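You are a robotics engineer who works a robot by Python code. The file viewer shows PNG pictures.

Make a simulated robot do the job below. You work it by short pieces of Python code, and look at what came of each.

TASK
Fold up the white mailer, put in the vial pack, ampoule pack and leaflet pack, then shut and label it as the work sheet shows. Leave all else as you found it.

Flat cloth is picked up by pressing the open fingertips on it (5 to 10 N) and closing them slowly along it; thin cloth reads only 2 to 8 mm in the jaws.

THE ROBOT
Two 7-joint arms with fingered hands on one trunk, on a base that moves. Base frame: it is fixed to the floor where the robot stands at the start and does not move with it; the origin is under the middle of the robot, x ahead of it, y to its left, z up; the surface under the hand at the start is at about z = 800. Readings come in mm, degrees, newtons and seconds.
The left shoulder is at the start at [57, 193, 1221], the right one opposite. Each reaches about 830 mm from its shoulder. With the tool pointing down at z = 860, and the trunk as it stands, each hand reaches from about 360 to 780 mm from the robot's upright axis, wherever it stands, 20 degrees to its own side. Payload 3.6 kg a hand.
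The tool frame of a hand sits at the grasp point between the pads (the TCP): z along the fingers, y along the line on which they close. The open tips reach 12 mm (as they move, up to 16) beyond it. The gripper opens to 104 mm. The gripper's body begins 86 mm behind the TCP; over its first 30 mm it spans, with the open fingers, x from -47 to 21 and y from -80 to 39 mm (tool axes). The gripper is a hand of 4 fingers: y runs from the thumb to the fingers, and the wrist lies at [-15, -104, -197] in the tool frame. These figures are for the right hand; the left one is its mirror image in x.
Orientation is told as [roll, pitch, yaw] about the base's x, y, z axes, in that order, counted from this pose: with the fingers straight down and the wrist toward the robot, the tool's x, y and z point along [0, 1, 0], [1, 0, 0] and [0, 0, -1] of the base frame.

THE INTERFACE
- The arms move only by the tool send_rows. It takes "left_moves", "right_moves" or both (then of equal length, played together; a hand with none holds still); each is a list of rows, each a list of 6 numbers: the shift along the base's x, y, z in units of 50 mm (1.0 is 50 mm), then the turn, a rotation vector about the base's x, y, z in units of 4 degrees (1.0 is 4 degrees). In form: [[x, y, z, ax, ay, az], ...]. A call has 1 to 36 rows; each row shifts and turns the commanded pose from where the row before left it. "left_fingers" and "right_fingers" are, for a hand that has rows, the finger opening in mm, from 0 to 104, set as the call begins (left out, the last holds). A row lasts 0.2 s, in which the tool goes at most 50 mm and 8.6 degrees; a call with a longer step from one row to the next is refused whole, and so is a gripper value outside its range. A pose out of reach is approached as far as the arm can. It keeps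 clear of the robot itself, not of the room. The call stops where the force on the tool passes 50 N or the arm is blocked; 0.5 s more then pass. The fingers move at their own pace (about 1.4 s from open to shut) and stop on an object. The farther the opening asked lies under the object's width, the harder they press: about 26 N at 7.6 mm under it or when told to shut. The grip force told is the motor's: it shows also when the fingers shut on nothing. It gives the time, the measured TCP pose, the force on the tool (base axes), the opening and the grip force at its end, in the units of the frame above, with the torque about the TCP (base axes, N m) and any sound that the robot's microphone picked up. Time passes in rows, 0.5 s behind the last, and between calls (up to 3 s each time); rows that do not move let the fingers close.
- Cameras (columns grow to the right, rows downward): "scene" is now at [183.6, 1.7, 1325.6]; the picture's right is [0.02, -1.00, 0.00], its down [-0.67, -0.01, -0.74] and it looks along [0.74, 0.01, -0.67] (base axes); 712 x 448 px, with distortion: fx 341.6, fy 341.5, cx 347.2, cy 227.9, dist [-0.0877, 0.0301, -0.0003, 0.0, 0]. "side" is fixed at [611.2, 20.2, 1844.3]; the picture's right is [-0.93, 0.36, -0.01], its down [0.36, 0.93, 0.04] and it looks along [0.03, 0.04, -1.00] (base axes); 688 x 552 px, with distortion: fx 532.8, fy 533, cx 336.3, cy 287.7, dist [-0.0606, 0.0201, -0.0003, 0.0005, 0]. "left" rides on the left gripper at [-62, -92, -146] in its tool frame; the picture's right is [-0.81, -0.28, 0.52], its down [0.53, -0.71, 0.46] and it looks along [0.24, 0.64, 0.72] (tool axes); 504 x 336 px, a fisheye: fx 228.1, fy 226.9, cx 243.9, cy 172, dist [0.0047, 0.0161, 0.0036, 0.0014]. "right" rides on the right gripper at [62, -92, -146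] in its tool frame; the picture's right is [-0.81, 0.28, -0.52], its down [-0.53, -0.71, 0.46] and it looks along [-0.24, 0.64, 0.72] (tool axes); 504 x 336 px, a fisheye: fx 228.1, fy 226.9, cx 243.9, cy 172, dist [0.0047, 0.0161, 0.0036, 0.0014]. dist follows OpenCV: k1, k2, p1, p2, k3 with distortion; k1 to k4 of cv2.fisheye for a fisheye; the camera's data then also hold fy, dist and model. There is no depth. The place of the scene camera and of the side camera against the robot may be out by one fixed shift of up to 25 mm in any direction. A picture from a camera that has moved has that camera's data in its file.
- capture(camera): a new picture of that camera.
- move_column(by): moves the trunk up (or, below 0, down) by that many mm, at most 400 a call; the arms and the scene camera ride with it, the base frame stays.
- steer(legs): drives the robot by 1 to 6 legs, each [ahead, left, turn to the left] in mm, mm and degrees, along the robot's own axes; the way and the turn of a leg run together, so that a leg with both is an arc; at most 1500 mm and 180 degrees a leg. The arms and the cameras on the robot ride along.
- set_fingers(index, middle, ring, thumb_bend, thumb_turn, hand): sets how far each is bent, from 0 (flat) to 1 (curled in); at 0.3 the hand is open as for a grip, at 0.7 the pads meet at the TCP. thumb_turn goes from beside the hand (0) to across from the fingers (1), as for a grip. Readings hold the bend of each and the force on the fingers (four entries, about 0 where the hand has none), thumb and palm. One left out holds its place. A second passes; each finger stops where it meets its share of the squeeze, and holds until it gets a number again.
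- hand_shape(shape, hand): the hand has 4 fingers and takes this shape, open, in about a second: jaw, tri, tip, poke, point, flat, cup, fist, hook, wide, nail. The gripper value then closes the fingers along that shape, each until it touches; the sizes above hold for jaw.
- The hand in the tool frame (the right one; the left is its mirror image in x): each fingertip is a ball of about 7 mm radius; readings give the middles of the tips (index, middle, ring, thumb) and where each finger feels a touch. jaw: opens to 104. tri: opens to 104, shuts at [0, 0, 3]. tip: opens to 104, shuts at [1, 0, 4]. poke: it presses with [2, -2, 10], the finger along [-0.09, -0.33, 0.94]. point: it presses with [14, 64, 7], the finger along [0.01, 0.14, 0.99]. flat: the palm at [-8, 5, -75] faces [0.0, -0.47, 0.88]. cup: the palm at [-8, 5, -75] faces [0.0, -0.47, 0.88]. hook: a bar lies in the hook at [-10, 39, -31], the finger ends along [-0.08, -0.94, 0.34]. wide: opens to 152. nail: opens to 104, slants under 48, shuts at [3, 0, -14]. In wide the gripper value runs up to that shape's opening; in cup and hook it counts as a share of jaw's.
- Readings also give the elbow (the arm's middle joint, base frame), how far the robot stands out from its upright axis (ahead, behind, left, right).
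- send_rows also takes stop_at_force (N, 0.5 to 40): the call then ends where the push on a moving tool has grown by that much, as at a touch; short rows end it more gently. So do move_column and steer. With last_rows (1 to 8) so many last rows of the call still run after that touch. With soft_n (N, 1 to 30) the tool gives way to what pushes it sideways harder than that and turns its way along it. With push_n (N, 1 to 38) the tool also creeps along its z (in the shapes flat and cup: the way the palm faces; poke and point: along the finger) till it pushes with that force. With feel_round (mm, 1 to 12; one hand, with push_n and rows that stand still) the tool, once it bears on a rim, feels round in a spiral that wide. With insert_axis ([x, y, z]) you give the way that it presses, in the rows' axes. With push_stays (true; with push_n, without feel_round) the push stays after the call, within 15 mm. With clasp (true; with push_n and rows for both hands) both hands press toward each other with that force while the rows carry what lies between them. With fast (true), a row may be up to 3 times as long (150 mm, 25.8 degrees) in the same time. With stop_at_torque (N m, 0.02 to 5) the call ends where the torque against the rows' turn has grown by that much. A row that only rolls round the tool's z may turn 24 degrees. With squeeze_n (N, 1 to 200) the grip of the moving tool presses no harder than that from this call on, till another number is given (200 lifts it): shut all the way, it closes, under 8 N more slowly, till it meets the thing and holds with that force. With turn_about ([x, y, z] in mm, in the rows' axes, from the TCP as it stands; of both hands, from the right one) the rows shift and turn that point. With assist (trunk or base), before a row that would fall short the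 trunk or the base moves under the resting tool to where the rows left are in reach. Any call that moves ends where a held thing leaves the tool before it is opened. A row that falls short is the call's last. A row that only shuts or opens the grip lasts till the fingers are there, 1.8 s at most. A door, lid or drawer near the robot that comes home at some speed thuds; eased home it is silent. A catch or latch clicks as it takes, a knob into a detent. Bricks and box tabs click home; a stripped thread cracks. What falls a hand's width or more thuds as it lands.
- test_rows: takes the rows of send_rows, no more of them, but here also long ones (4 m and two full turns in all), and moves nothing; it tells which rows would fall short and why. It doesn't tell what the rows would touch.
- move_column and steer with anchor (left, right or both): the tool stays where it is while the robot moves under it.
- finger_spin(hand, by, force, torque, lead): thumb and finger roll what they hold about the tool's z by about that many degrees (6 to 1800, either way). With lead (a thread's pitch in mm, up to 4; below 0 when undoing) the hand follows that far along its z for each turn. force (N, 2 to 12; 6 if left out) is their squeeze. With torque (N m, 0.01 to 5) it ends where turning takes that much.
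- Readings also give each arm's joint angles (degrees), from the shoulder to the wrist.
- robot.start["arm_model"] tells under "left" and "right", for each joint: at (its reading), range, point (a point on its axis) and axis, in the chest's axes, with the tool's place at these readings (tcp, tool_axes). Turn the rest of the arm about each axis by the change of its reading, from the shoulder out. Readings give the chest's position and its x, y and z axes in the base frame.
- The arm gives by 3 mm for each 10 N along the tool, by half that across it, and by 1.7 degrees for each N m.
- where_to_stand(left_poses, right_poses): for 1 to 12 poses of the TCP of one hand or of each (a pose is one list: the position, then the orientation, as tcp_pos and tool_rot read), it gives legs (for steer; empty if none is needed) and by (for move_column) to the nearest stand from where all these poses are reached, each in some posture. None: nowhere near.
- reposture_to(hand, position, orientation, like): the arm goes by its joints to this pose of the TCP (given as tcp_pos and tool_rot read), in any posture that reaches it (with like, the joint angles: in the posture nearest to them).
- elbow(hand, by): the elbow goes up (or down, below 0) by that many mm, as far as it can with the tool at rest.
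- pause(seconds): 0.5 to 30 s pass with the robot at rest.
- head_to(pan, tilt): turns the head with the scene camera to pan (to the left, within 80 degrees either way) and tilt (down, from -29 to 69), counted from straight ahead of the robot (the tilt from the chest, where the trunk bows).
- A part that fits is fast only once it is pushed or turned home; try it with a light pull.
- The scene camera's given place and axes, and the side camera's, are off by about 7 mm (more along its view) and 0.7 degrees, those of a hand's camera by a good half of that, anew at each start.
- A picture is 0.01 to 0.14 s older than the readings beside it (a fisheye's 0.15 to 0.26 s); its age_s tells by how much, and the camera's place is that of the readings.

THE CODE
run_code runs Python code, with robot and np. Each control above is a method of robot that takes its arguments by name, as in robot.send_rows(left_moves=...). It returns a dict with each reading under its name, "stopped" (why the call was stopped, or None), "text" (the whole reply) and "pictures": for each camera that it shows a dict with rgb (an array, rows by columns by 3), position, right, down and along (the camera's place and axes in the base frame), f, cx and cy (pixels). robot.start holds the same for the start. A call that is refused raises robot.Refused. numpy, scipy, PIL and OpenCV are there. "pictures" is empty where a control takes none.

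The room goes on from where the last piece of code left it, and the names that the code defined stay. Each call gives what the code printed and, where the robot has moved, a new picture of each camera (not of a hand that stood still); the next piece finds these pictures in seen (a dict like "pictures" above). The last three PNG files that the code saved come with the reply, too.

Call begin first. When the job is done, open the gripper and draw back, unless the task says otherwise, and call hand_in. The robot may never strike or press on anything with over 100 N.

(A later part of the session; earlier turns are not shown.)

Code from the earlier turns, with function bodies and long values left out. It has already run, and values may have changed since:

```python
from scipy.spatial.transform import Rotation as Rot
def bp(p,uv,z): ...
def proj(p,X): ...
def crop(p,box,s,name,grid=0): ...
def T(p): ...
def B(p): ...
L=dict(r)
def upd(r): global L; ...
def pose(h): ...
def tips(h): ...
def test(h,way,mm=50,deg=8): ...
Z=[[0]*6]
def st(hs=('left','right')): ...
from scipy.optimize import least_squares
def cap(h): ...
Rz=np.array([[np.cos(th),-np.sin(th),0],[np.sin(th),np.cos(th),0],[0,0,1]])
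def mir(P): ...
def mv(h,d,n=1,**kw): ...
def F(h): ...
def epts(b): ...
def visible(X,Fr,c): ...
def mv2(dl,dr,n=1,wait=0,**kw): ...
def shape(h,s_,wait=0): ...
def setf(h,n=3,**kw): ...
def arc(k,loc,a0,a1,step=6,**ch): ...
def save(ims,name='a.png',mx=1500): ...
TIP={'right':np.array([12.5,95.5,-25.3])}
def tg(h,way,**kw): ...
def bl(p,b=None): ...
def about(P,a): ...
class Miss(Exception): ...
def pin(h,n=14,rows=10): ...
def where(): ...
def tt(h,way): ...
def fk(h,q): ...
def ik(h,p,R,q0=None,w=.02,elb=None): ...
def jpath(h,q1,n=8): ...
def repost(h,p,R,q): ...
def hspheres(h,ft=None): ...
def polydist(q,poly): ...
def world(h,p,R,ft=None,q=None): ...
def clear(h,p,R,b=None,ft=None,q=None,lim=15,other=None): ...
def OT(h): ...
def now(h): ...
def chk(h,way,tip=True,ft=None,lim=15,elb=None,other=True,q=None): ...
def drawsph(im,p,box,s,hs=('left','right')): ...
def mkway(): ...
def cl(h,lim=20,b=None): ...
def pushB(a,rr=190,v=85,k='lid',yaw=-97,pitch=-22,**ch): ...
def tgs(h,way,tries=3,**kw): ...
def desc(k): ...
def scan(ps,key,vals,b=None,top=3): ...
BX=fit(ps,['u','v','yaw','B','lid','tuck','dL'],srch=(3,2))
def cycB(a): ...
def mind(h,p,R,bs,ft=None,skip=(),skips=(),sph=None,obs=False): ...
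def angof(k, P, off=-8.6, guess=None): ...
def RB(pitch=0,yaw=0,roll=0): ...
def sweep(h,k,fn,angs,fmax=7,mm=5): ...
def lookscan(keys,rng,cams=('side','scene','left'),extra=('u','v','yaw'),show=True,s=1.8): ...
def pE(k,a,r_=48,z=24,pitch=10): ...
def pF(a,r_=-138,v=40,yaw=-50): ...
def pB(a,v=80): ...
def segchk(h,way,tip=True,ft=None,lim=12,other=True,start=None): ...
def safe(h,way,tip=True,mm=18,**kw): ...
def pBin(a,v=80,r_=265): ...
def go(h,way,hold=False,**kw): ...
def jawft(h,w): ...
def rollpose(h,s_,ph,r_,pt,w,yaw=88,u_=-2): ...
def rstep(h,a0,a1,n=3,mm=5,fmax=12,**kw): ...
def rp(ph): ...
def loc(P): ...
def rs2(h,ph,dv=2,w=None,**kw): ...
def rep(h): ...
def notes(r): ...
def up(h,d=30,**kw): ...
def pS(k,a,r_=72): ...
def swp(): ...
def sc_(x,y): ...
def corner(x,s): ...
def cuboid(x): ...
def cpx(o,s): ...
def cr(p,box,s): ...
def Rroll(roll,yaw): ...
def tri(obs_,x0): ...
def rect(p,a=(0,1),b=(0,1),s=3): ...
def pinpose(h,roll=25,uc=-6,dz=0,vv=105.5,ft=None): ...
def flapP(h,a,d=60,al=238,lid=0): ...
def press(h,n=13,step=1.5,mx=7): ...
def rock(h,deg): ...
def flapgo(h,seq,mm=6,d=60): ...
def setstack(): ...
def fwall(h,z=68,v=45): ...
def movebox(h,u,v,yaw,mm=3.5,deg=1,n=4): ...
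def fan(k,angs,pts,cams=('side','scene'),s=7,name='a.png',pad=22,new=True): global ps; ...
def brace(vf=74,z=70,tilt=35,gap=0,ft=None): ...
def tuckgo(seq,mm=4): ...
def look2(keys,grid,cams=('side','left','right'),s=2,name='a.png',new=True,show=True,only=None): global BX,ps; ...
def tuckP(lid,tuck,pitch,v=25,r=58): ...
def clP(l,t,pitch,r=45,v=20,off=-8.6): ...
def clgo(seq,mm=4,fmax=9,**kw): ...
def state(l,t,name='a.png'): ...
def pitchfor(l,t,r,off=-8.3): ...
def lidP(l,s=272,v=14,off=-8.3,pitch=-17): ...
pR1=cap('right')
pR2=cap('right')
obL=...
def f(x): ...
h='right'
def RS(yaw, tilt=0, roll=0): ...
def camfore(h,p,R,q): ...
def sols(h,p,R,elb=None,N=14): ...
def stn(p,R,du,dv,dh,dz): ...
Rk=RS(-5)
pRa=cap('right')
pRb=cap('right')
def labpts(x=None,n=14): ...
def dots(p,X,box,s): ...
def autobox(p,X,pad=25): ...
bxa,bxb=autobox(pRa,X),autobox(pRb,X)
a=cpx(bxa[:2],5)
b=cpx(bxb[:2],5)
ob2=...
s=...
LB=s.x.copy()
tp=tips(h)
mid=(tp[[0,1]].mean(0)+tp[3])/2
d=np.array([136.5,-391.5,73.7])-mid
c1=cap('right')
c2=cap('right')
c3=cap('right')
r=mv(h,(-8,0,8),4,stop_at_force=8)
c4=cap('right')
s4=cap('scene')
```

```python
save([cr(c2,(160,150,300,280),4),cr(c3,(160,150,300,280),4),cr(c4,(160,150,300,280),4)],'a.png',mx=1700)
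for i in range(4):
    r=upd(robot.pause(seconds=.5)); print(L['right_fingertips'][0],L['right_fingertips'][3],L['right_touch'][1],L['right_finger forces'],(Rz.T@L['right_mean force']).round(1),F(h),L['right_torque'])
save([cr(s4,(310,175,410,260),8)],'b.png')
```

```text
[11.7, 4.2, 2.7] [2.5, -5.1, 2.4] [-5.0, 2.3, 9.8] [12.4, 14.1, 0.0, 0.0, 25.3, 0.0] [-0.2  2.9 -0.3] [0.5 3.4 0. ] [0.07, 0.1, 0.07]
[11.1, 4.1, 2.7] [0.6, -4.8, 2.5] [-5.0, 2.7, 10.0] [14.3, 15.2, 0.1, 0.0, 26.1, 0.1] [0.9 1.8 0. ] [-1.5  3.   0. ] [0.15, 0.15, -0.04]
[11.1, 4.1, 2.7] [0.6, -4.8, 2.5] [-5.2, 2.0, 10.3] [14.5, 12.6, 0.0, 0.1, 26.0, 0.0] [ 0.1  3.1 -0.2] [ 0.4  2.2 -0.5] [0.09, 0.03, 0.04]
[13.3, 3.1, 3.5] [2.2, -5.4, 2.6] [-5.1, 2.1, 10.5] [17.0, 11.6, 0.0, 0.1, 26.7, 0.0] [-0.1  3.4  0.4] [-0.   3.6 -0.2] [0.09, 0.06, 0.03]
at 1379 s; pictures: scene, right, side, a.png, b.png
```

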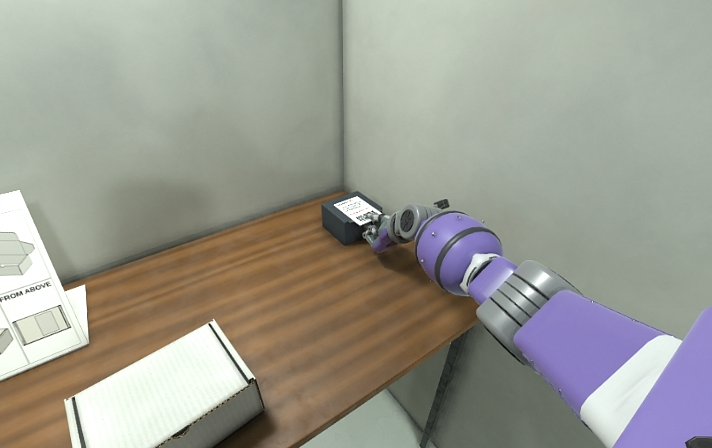

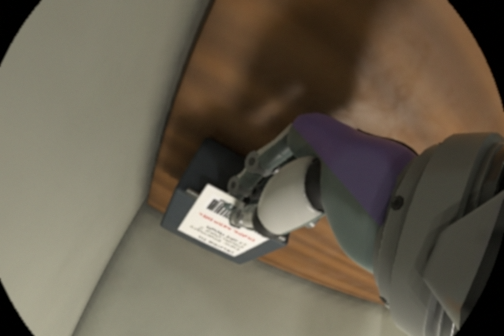

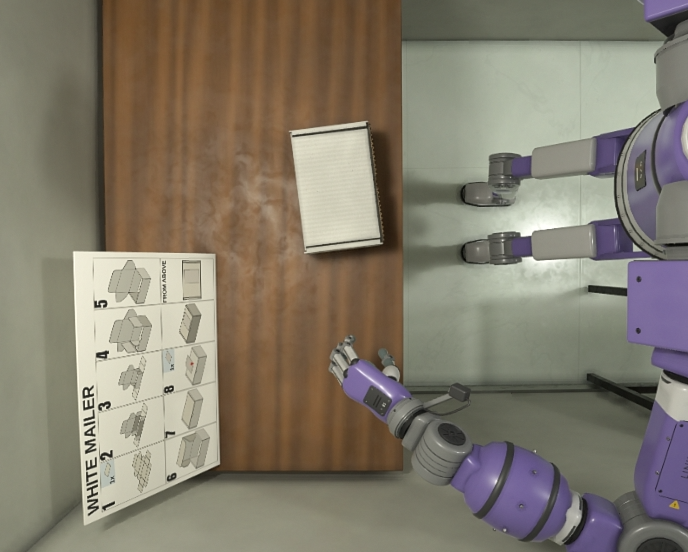

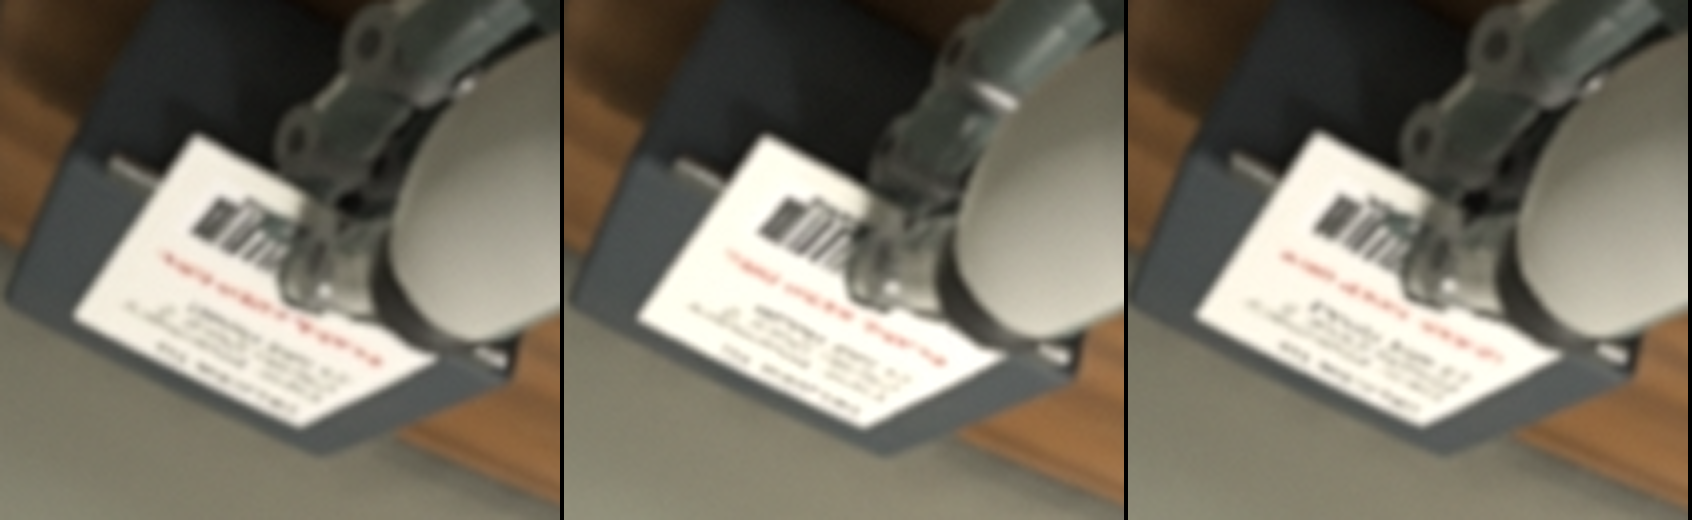

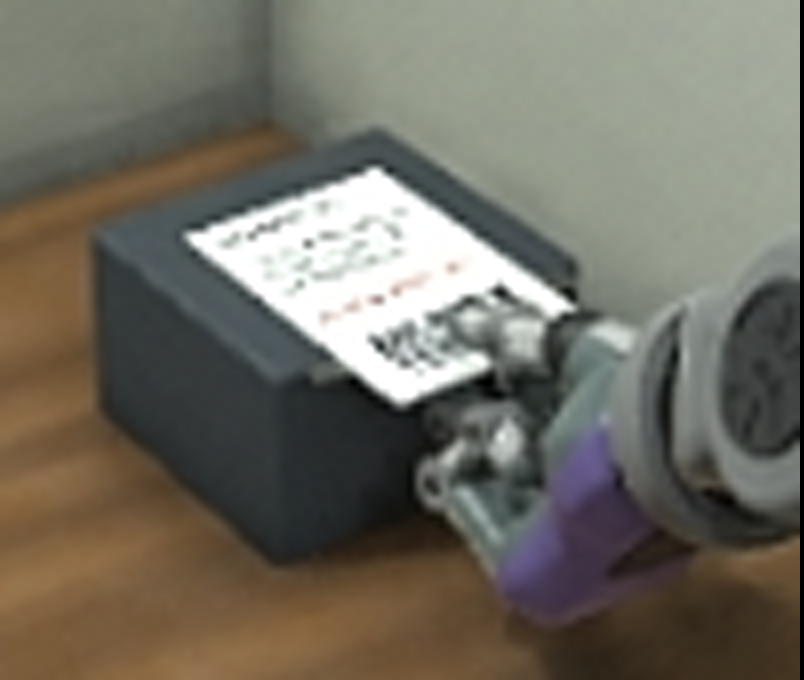

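```python
r=upd(robot.send_rows(right_moves=Z*4,right_fingers=24)); notes(r)
mv(h,(-25,0,0),4)
shape(h,'jaw'); r=upd(robot.send_rows(right_moves=Z*5,right_fingers=20)); upd(robot.pause(seconds=.5)); print(L['right_fingertips'])
tp=tips(h); mid=(tp[[0,1]].mean(0)+tp[3])/2
d=np.array([138,-393,74.5])-mid; print(d)
r=mv(h,(0,d[1],d[2]),1); r=mv(h,(d[0],0,0),8,stop_at_force=3); st(h); print(tips(h))
r=upd(robot.send_rows(right_moves=Z*6,right_fingers=0)); notes(r)
def rd(h='right'):
    print(pose(h)[0].round(1),'F',(Rz.T@L[h+'_mean force']).round(1),L[h+'_finger forces'],L[h+'_fingertips'][0],L[h+'_touch'])
rd(); cs=[cap('right')]
for i in range(5):
    r=mv(h,(-1.2,0,0),1,wait=2); rd()
    if np.linalg.norm(L['right_mean force'])>9: break
cs.append(cap('right'))
save([cr(c,(160,150,300,280),5) for c in cs],'a.png',mx=1700)
```

```text
[[6.2, 16.9, 3.7], [-10.5, 16.8, 3.7], [-27.7, 17.7, 0.3], [-0.8, -18.7, 3.0]]
[27.  -0.6 -2.2]
right p [ 135.  -393.5   72.9] rpy [-62.6  89.8 112.3] F [-0.6  0.2  0.5] w 20.1 ff [0.1, 0.1, 0.1, 0.0, 0.0, 0.0] j [66, 38, -21, 38, -116, 30, -27] elb [-320. -256.  250.] out [567.0, 581.0]
[[ 138.1 -399.9   56. ]
 [ 139.6 -383.3   56.1]
 [ 137.8 -365.9   55.3]
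 [ 138.1 -393.    91.6]]
[ 132.  -393.2   72.7] F [-1.2  0.3 -0.1] [13.4, 9.3, 4.8, 0.0, 23.7, 0.0] [6.1, 2.3, 3.6] [[7.0, -1.5, 3.3], [-8.6, 1.1, 10.1], [-27.2, -0.2, 0.6], [0.2, -1.2, 3.3]]
[ 131.6 -393.1   72.7] F [-1.3  0.2  0.1] [13.3, 9.2, 5.4, 0.1, 23.1, 0.0] [6.1, 2.3, 3.6] [[7.1, 1.1, 2.3], [-7.5, 1.1, 10.2], [-27.3, 0.3, -0.3], [0.1, -1.0, 2.9]]
[ 132.1 -393.3   72. ] F [-1.4 -0.1 -0.4] [13.4, 8.2, 6.3, 0.0, 22.5, 0.0] [5.7, 4.3, 3.6] [[7.0, 0.0, 3.2], [-7.0, 0.5, 11.3], [-28.1, -1.1, -0.1], [0.3, -0.8, 2.9]]
[ 130.5 -393.4   72. ] F [1.3 0.7 0.2] [14.1, 5.8, 6.0, 0.0, 22.2, 0.1] [5.7, 4.3, 3.6] [[7.4, -0.1, 2.4], [-6.0, 0.5, 11.8], [-29.0, -1.0, 0.4], [0.0, -1.4, 4.2]]
[ 130.1 -393.4   73. ] F [ 0.8 -1.   0.3] [14.6, 5.8, 6.5, 0.1, 23.2, 0.0] [6.9, 4.1, 4.1] [[7.4, -0.2, 2.8], [-17.2, 0.7, 12.4], [-27.6, -1.6, -0.7], [0.9, -1.2, 3.1]]
[ 128.7 -393.5   73.7] F [ 1.9 -1.  -0.3] [15.3, 5.6, 6.2, 0.1, 23.5, 0.0] [6.9, 4.1, 4.1] [[6.9, -0.4, 2.5], [-17.0, 0.4, 12.1], [-27.6, -0.7, -0.6], [1.5, -1.0, 2.7]]
at 1395 s; pictures: scene, right, side, a.png
```

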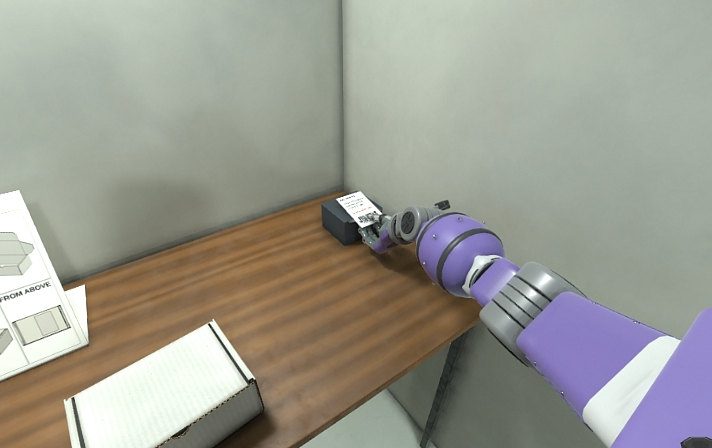

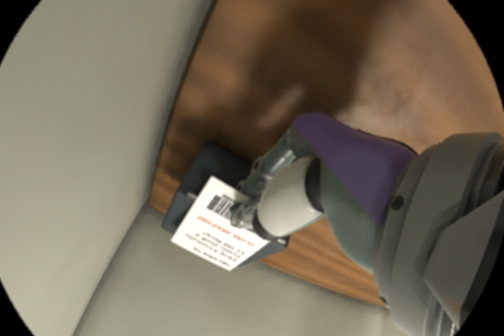

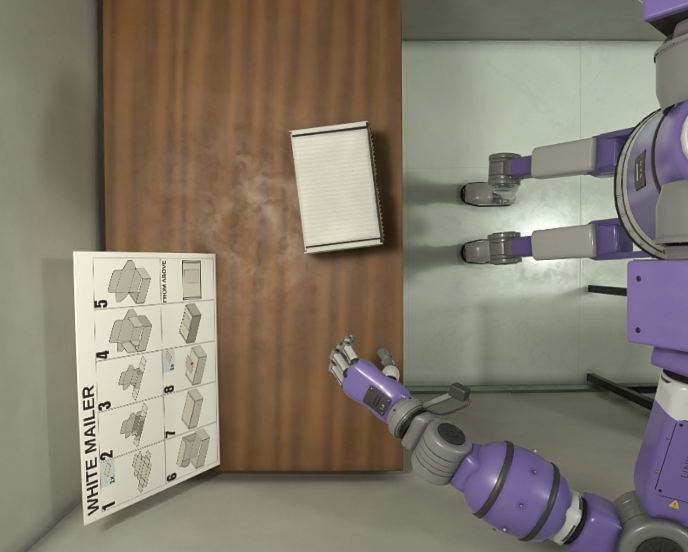

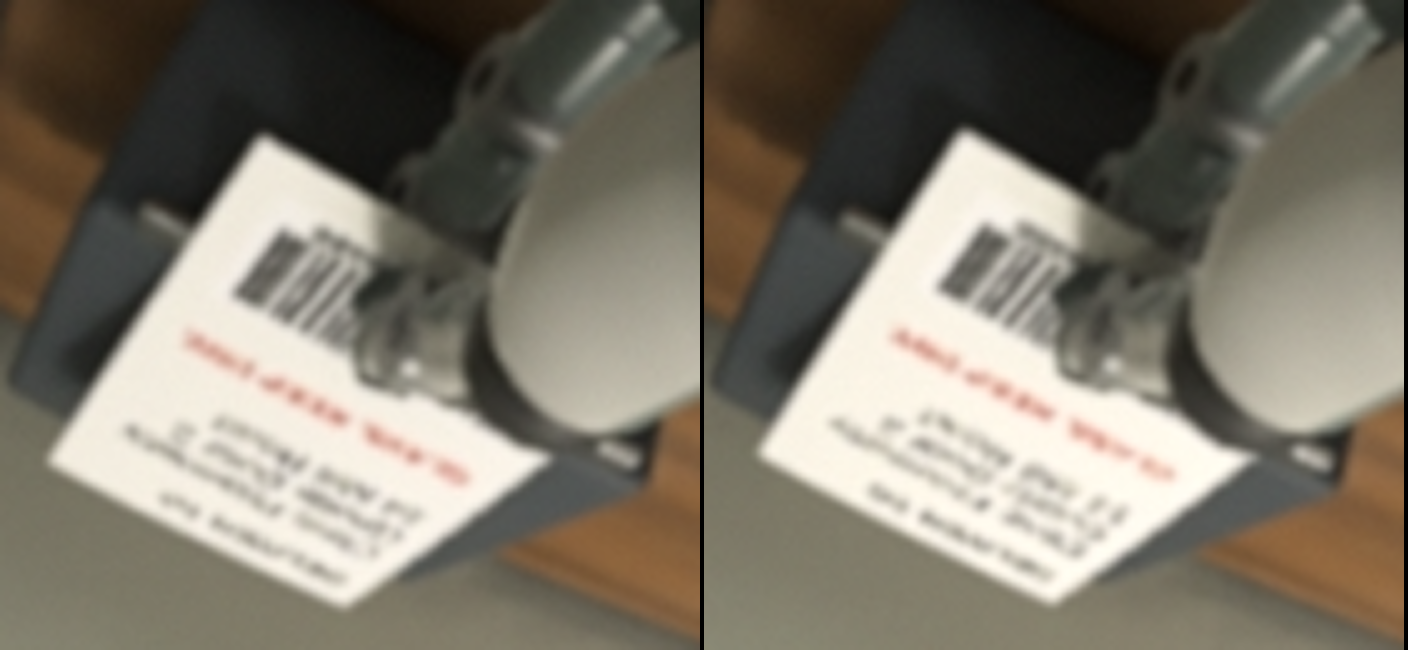

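```python
r=mv(h,(-4,0,8),4,stop_at_force=7); print(F(h),r['stopped']); cs=[cap('right')]
for i in range(2):
    r=upd(robot.pause(seconds=2)); notes(r); rd(); cs.append(cap('right'))
save([cr(c,(160,150,300,290),4) for c in cs],'a.png',mx=1700)
```

```text
[ 0.7 -0.7  0.3] None
[ 123.5 -393.    83.5] F [0.1 0.  0. ] [16.3, 4.6, 2.3, 0.0, 23.3, 0.0] [5.9, 4.9, 5.0] [[6.8, 1.0, 4.0], [-10.1, -2.3, 3.6], [-27.1, -4.2, -2.0], [0.3, -0.4, 2.9]]
[ 123.5 -393.1   83.5] F [-0.2  0.1 -0.1] [18.0, 4.4, 2.3, 0.0, 24.7, 0.1] [5.8, 3.5, 3.3] [[6.6, 0.4, 3.8], [-9.1, -1.8, 3.2], [-26.0, -4.7, -2.4], [-0.2, -0.3, 2.8]]
at 1400 s; pictures: scene, right, side, a.png
```

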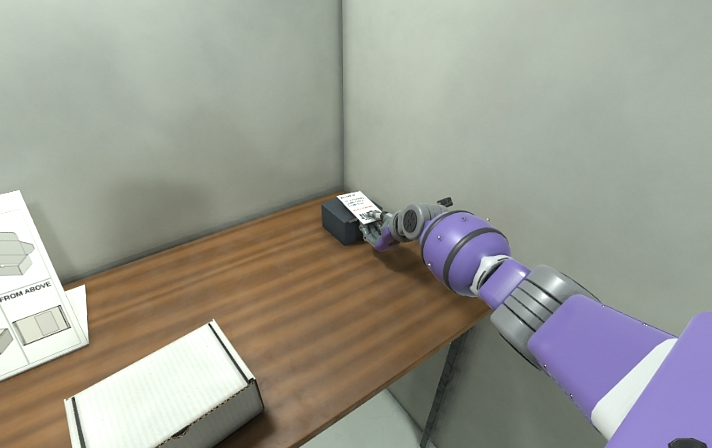

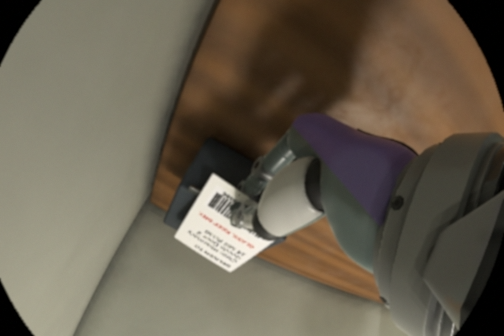

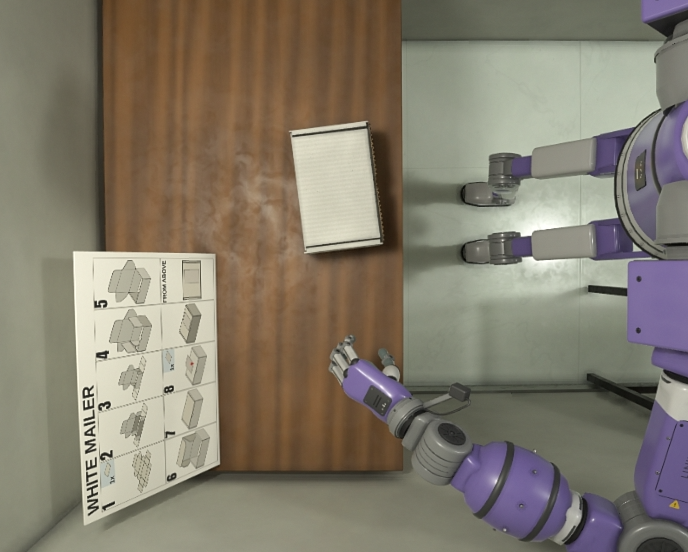

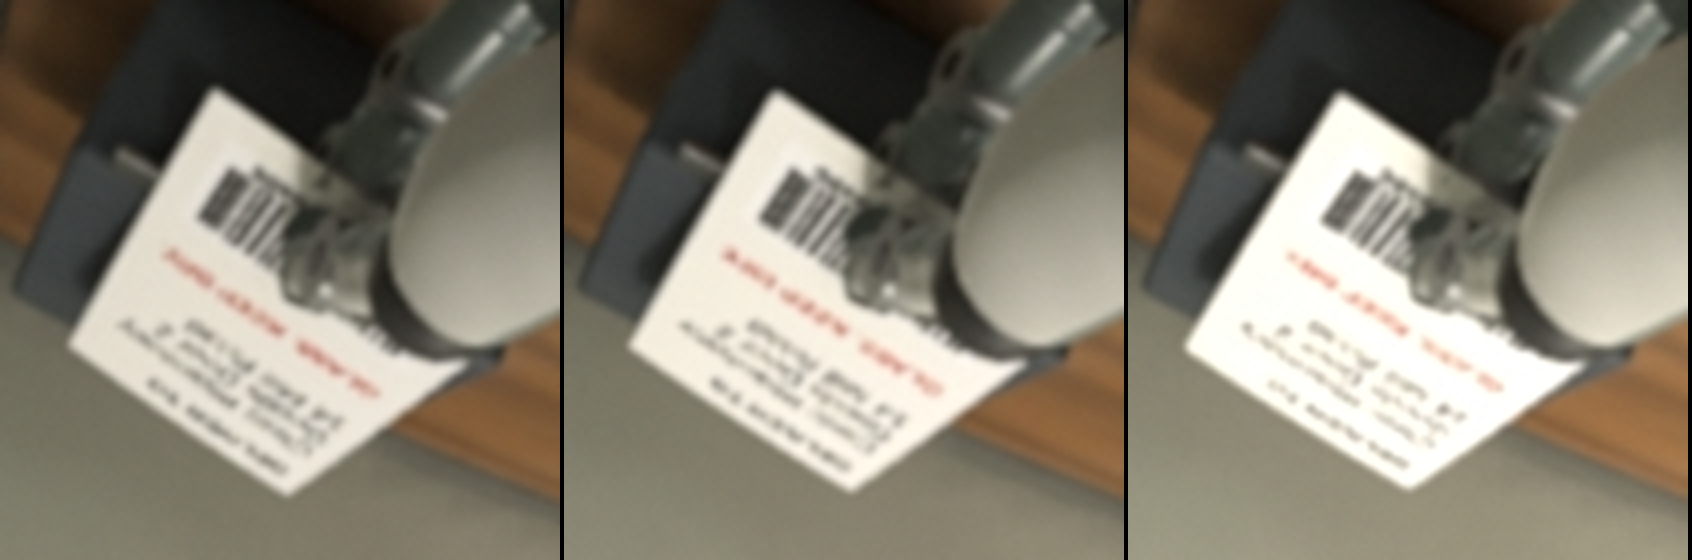

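```python
go(h,[((105,-385,105),Rk),((50,-300,150),Rk),((10,-190,160),RS(0,5))],mm=12,deg=3,hold=True)
upd(robot.head_to(pan=-15,tilt=42))
pR=cap('right'); pSc=cap('scene'); pSd=cap('side'); Pm,Rm=pose(h)
Xc=(Pm+Rm@[0,0,48])[None]
bxR=(160,150); crop(pR,(160,150,300,290),7,'a.png',10)
c=proj(pSc,B(Xc))[0].astype(int); bxS=(int(c[0]-55),int(c[1]-45)); crop(pSc,(*bxS,bxS[0]+110,bxS[1]+100),9,'b.png',10); print(bxS,proj(pSd,B(Xc)))
```

```text
right p [  10.  -189.7  158.8] rpy [  0.1  85.  180. ] F [-0.7  0.6  0.4] w 0.1 ff [18.1, 3.0, 2.9, 0.0, 24.1, 0.0] j [37, 46, -16, 114, -152, 66, 31] elb [-434. -294.  212.] out [567.0, 491.0]
(375, 142) [[262.   -5.2]]
at 1407 s; pictures: scene, right, side, a.png, b.png
```

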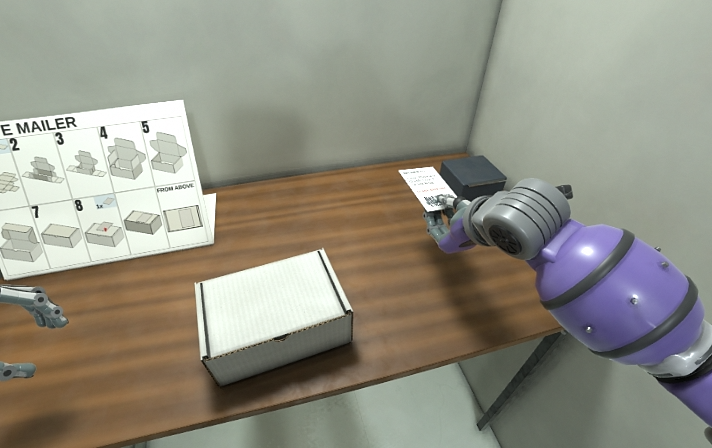

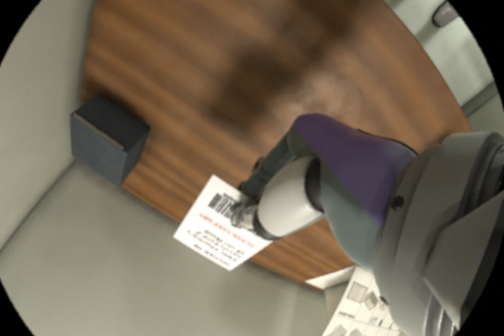

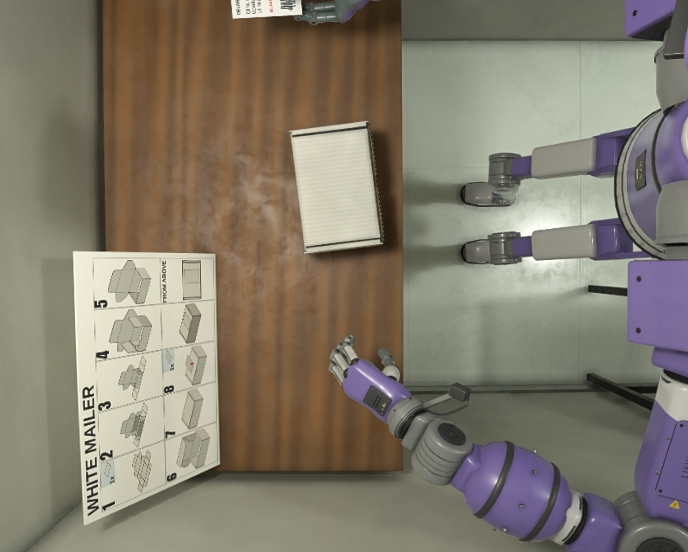

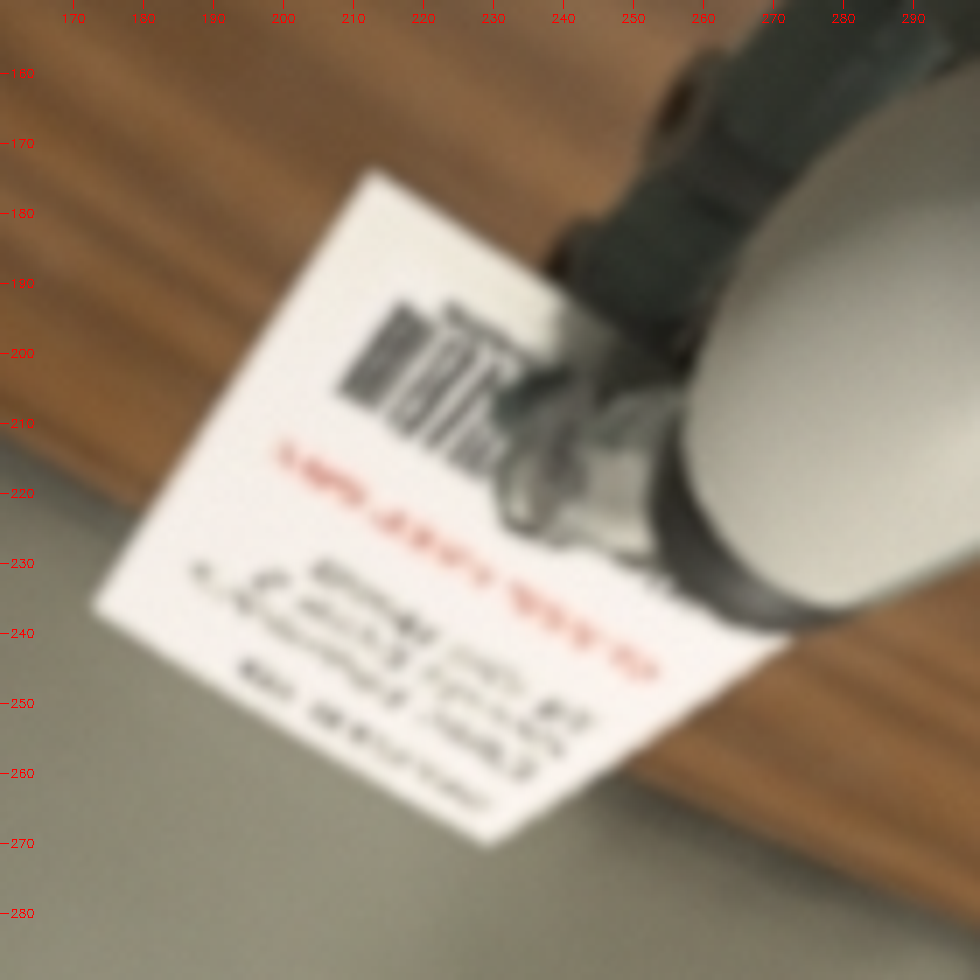

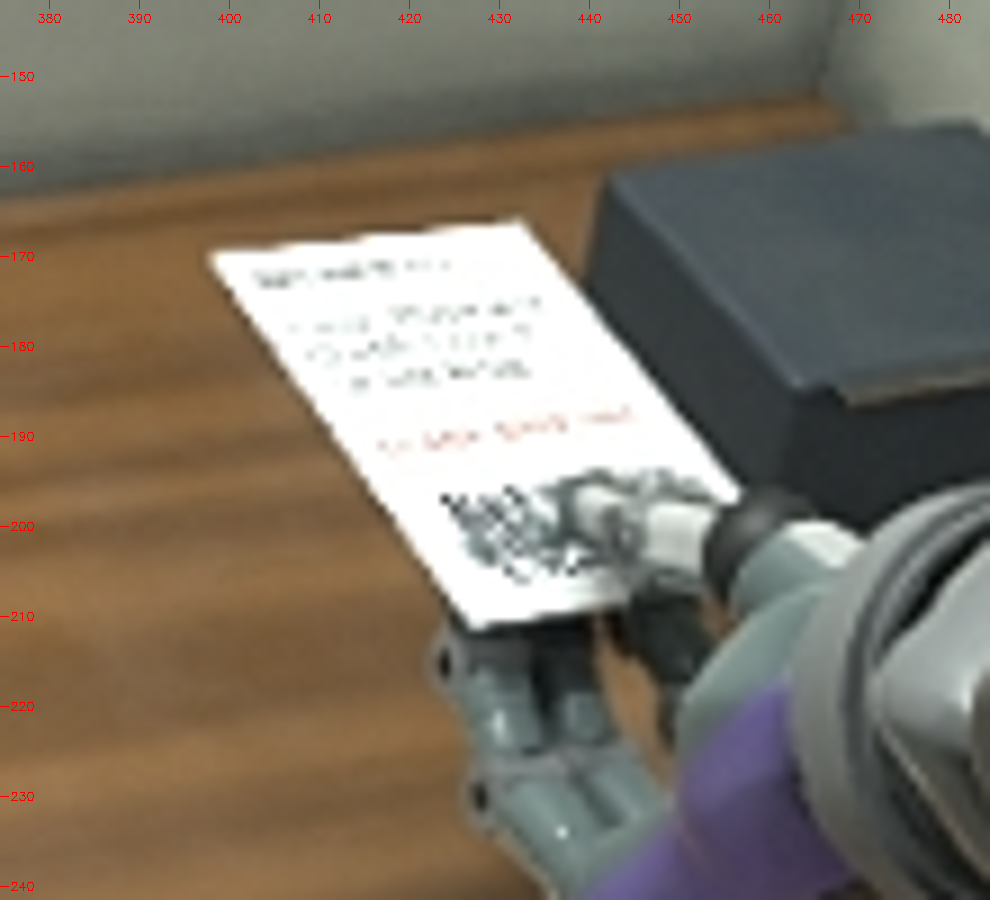

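```python
a=cpx((160,150),7); b=cpx((375,142),9)
obH=[(pR,(-1,-1),a(372,165)),(pR,(1,-1),a(89,605)),(pR,(1,1),a(489,850)),(pSc,(1,1),b(206,254)),(pSc,(1,-1),b(523,219)),(pSc,(-1,1),b(470,632))]
LA,LW=116.5,77.5
def lcorner(x,s): return x[:3]+Rot.from_euler('xyz',x[3:6],degrees=True).as_matrix()@[s[0]*LA/2,s[1]*LW/2,0]
def fitlab(ob,x0,verbose=True):
    s=least_squares(lambda x:np.concatenate([proj(p,B(lcorner(x,s_)[None]))[0]-uv for p,s_,uv in ob]),x0)
    if verbose: print(s.x.round(1),s.fun.round(1))
    return s.x
xl=fitlab(obH,[55,-190,162,5,-5,5])
def inhand(xl,P,R): return R.T@(xl[:3]-P),R.T@Rot.from_euler('xyz',xl[3:6],degrees=True).as_matrix()
cH,RH=inhand(xl,Pm,Rm); print(cH.round(1),'TCP in label frame',(-RH.T@cH).round(1))
print(proj(pSd,B(np.array([lcorner(xl,(1,1)),lcorner(xl,(-1,1))]))))
LC=np.array([0,-19.3])
def lidz(u): return 88+1.3-(70.8-u)*np.tan(np.radians(2.3))
def placeP(tilt,dz=0,du=0,dv=0):
    Ql=Rot.from_euler('z',BX['yaw'],degrees=True).as_matrix()@Rot.from_euler('y',tilt,degrees=True).as_matrix()
    far=bl((LC[0]+57+du,LC[1]+dv,lidz(57)+.3+dz)); c=far-Ql@[57,0,0]
    R=Ql@RH.T; return c-R@cH,R
ftH=np.array(L['right_fingertips'])
for tilt in (8,10,12,15):
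    p,R=placeP(tilt); print(tilt,loc(p).round(1),clear(h,p,R,ft=ftH,lim=15))
p,R=placeP(12); q1=np.array(L['right_joint angles'],float)
for du,dv,dh,dz in ((0,0,0,0),(-100,0,0,0),(-100,0,0,80),(-140,0,0,80),(-100,0,-15,60),(-120,50,-15,60),(-120,0,-25,60)):
    p2,R2=stn(p,R,du,dv,dh,dz); o=[]
    for elb in (200,280,360):
        q,e=ik(h,p2,R2,q1,elb=elb); o.append((int(q[4]),int(q[5]),int(camfore(h,p2,R2,q)),int(e)))
    Rl_=RB(-25,-55); pl_,Rl_=stn(bl((45,-15,97))-Rl_@np.array([-14,62,0.]),Rl_,du,dv,dh,dz); ql,el=ik('left',pl_,Rl_,np.array([50.,30,-20,80,80,-60,-50]))
    print((du,dv,dh,dz),o,'left',ql.round(),round(el))
```

```text
[  51.7 -185.5  161.2    6.    -6.2    4.7] [ 0.3 -0.2  0.3  0.4  0.2 -0.9  0.2 -0.8 -0.1 -0.5  0.2 -0.6]
[-4.3 -6.1 41.4] TCP in label frame [-42.   -0.7   2.2]
[[231.4  19.1]
 [302.3  15.5]]
8 [-40.7 -20.  105. ] F:mid2=-9 lid:mid2=-5 tuck:mid2=-4
10 [-40.1 -20.  108.4] F:mid2=-7 lid:mid2=-1 tuck:mid2=-0
12 [-39.4 -20.  111.7] F:mid2=-2 lid:mid2=3 tuck:mid2=3
15 [-38.1 -20.  116.7] F:mid2=4 tuck:mid2=10 lid:mid2=10
(0, 0, 0, 0) [(-161, 108, -15, 0), (-148, 100, -27, 0), (-137, 89, -24, 0)] left [ 38.  19. -19. 104.  51. -53. -29.] 0
(-100, 0, 0, 0) [(-161, 97, 6, 0), (-147, 90, -2, 0), (-134, 79, -3, 0)] left [ 56.  16. -25.  77.  61. -48. -39.] 0
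(-100, 0, 0, 80) [(-161, 84, 8, 0), (-148, 77, 2, 0), (-135, 65, 7, 0)] left [ 55.  13. -25.  62.  71. -40. -57.] 0
(-140, 0, 0, 80) [(-161, 79, 17, 0), (-147, 73, 11, 0), (-131, 60, 15, 0)] left [ 64.   8. -23.  44.  77. -41. -70.] 0
(-100, 0, -15, 60) [(-161, 81, 18, 0), (-147, 75, 12, 0), (-130, 62, 14, 0)] left [ 40.  28. -12.  81.  68. -40. -44.] 0
(-120, 50, -15, 60) [(-161, 79, 26, 0), (-146, 72, 19, 0), (-130, 59, 20, 0)] left [ 46.  22. -16.  75.  62. -39. -41.] 0
(-120, 0, -25, 60) [(-161, 73, 31, 0), (-148, 69, 27, 0), (-121, 55, 27, 0)] left [ 31.  34.  -1.  83.  73. -39. -45.] 0
at 1407 s; pictures: none, as the robot has not moved
```

```python
go(h,[((0,-70,170),RS(8,5))],mm=12,deg=3,hold=True)
shape('left','point'); 
r=upd(robot.move_column(by=70)); notes(r); st()
r=upd(robot.steer(legs=[[-55,0,0],[0,0,-20]])); notes(r); where(); st()
upd(robot.head_to(pan=15,tilt=52))
print(L['left_fingertips']); TIP['left']=np.array(L['left_fingertips'][0])
look2(('u','v','yaw','lid'),{'yaw':(6,7)},cams=('side','scene'),s=3,only=['F','lid','sL','sR'])
```

```text
right p [  1.4 -70.  168.9] rpy [   2.1   84.9 -169.9] F [ 0.  -0.3 -0.9] w 0.1 ff [19.6, 2.6, 3.1, 0.1, 25.4, 0.0] j [44, 36, -26, 120, -160, 75, 32] elb [-398. -246.  182.] out [567.0, 443.0]
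left p [-112.1  400.6  217.1] rpy [-20.1  -9.6 -20.2] F [-0.3 -0.2 -0.1] w 95.9 ff [0.0, 0.0, 0.0, 0.0, 0.1, 0.1] j [30, 68, -24, 103, 92, -44, -4] elb [-487.  602.  386.] out [550.0, 428.0]
right p [ -0.  -69.7 237.7] rpy [   0.4   84.9 -171.6] F [-0.8  0.   0.5] w 0.1 ff [19.7, 2.7, 3.4, 0.0, 25.7, 0.0] j [36, 33, -27, 111, -159, 71, 28] elb [-415. -232.  262.] out [550.0, 428.0]
robot [-622.7  119.4] -19.823022086838723 chest [-624.4  120.6  499.5] 11.671489093541465
left p [-99.5 226.8 219.1] rpy [-20.   -9.7 -40.1] F [ 0.3 -0.2 -0.1] w 95.9 ff [0.0, 0.1, 0.0, 0.0, 0.0, 0.0] j [30, 68, -24, 103, 92, -45, -4] elb [-382.  539.  386.] out [551.0, 428.0]
right p [-154.6 -252.6  238.9] rpy [  1.6  85.  169.7] F [-0.1 -0.1 -0.2] w 0.1 ff [19.8, 2.1, 3.7, 0.0, 25.6, 0.0] j [36, 33, -27, 111, -159, 72, 28] elb [-596. -264.  260.] out [551.0, 428.0]
[[-14.2, 62.7, 0.1], [9.8, -7.4, -57.3], [24.8, -9.7, -61.9], [-18.4, 30.7, -25.9]]
grid [(3793, (7.0,)), (3748, (6.0,))]
{'u': -63.9, 'v': 122.0, 'yaw': 6.5, 'lid': 93.1} n 624 med 0.26
at 1416 s; pictures: scene, right, left, side, a.png
```

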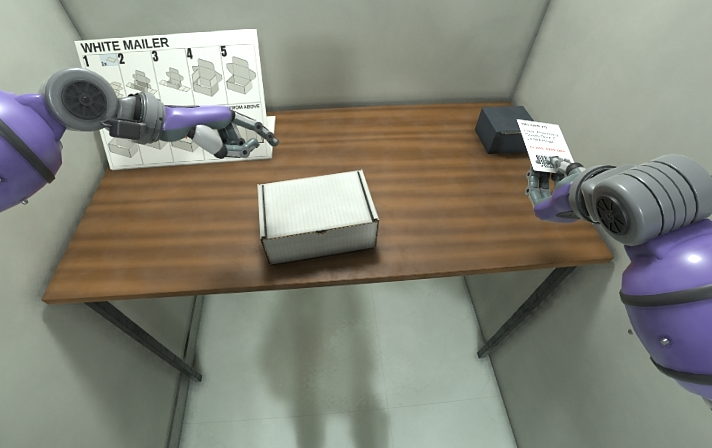

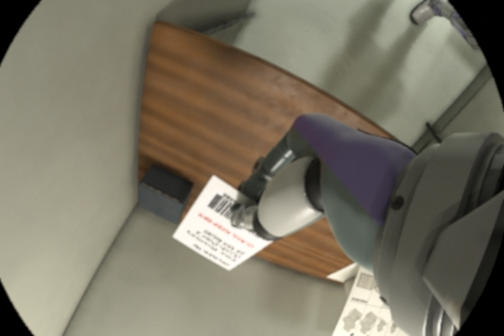

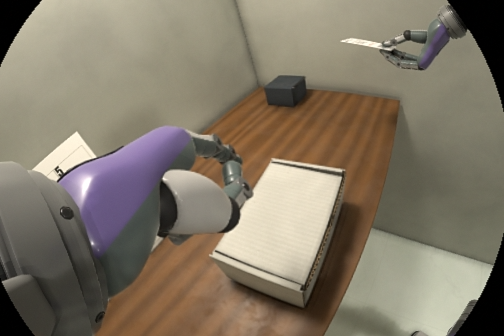

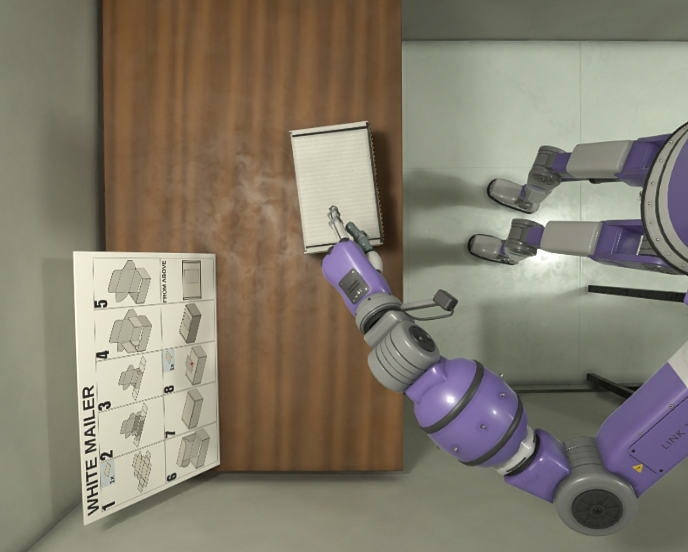

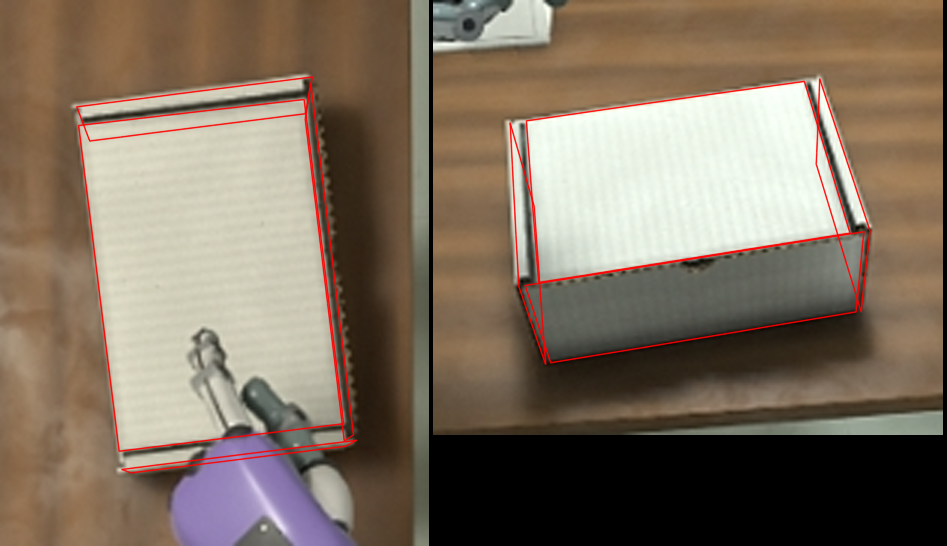

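```python
h='left'
def pinP(pitch=-15,yaw=-62,dz=0,u=42,v=None): return bl((u,LC[1] if v is None else v,lidz(u)+7+dz)),RB(pitch,yaw)
wl=[(bl((30,130,170)),RB(-15,-62))]
for pitch,yaw in ((-15,-62),(-10,-55),(-20,-55),(-15,-45)):
    tp,R=pinP(pitch,yaw,4); q,e=ik(h,tp-R@TIP[h],R); print(pitch,yaw,q.round(),round(e,1),round(camfore(h,tp-R@TIP[h],R,q)))
    pr,Rr=placeP(15); qr,er=ik('right',pr,Rr); oth=world('right',pr,Rr,ftH,qr)
    print('   ',clear(h,tp-R@TIP[h],R,q=q,lim=60,other=oth))
print(qr.round(),er,camfore('right',pr,Rr,qr))
wr=[((-140,-60,200),placeP(8)[1]),placeP(15,dz=45),placeP(15,dz=0)]
test('right',wr); tt('left',wl+[pinP(-15,-55,0)])
```

```text
-15 -62 [ 38.  47. -37.  82.  77. -35. -31.] 0.0 41
    lid:idxT=4 B:idxT=22 dL:ring3=38 iL:ring3=40 rL:ring3=40 other:th3/ringT=43 sL:ring3=45 eBL:ring3=45
-10 -55 [ 38.  46. -37.  89.  58. -40.  -8.] 0.0 47
    lid:idxT=4 B:idxT=22 other:cam/flange=37 dL:ring3=46 iL:ring3=47 rL:ring3=47 sL:ring3=51 eBL:ring3=52
-20 -55 [ 31.  46. -34.  87.  64. -26. -18.] 0.0 51
    lid:idxT=4 B:idxT=22 dL:ring3=33 rL:ring3=35 iL:ring3=35 other:th2/ringT=35 sL:ring3=40 eBL:ring3=40 eFL:th1=53
-15 -45 [ 26.  40. -26.  95.  37. -40.   7.] 0.0 56
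    lid:idxT=4 other:cam/flange=16 B:idxT=22 dL:ring3=42 iL:ring3=43 rL:ring3=43 sL:ring3=48 eBL:ring3=50 F:th2=59 tuck:th2=59
[  59.   -7.  -73.   72. -162.   81.   46.] 0.019871080155795376 24.3641396756624
every row is in reach
right fingertips at the last pose, as now bent (base frame): [[520.0, -131.0, 914.0], [526.0, -115.0, 914.0], [528.0, -98.0, 913.0], [525.0, -125.0, 923.0]]
every row is in reach
at 1416 s; pictures: scene, side
```

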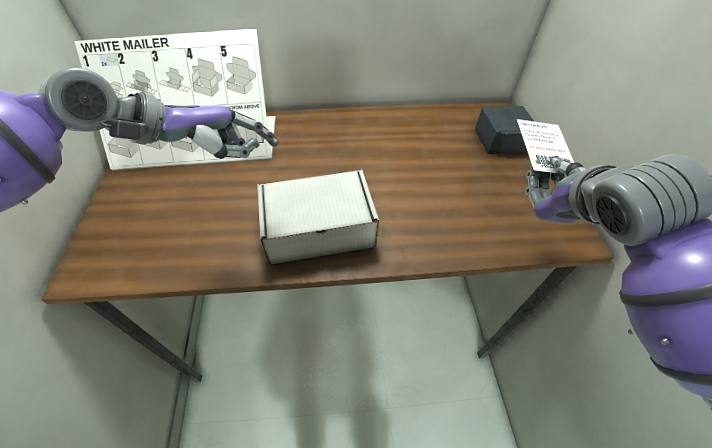

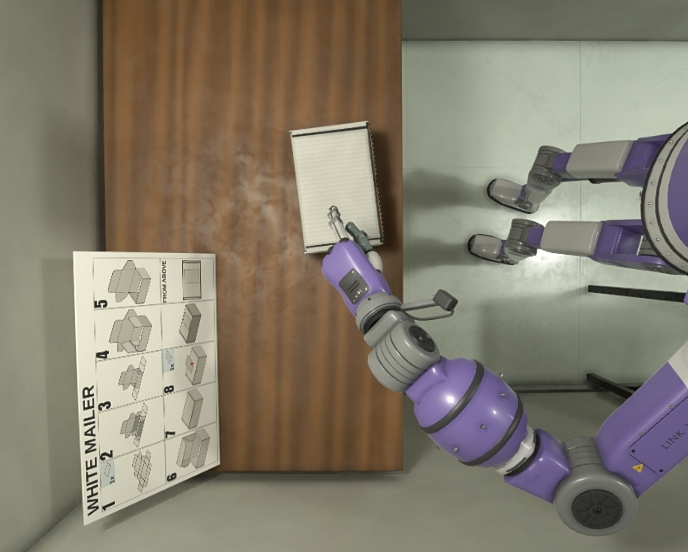

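```python
h='left'; Rpin=RB(-15,-68)
safe(h,[(bl((30,140,200)),RB(-15,-60)),(bl((45,95,140)),Rpin)],mm=14)
h='right'
wr=[((-140,-60,200),placeP(8)[1]),placeP(15,dz=50),placeP(15,dz=20)]
assert segchk(h,wr,tip=False)
go(h,wr,mm=10,deg=2.5,hold=True)
def labX(P=None,R=None,n=12):
    if P is None: P,R=pose('right')
    c=P+R@cH; Ql=R@RH; sq=[(1,1),(1,-1),(-1,-1),(-1,1),(1,1)]
    return np.vstack([np.linspace(c+Ql@[sq[i][0]*57,sq[i][1]*38,0],c+Ql@[sq[i+1][0]*57,sq[i+1][1]*38,0],n) for i in range(4)])
pSd,pL,pR,pSc=[cap(c) for c in ('side','left','right','scene')]; X=labX()
save([dots(pSd,X,(280,115,400,260),6),dots(pL,X,autobox(pL,X,40),5)],'a.png',mx=1800); print(autobox(pL,X,40))
save([dots(pR,X,(150,140,310,300),5),dots(pSc,X,autobox(pSc,X,30),7)],'b.png',mx=1800); print(autobox(pSc,X,30))
```

```text
left p [-45.6 281.8 125.9] rpy [  0.2 -15.1 -61.4] F [-0.4 -0.7 -0.4] w 95.9 ff [0.0, 0.0, 0.0, 0.1, 0.0, 0.1] j [30, 56, -21, 79, 101, -48, -58] elb [-380.  508.  332.] out [550.0, 428.0]
right p [-97.1  97.6 137.5] rpy [  16.7   63.1 -161.4] F [ 0.3  0.1 -0.1] w 0.1 ff [19.4, 1.6, 3.7, 0.0, 24.9, 0.0] j [74, -5, -90, 74, -144, 77, 59] elb [-396. -105.  355.] out [550.0, 260.0]
(214, 21, 364, 179)
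(271, 139, 379, 235)
at 1428 s; pictures: scene, right, left, side, a.png, b.png
```

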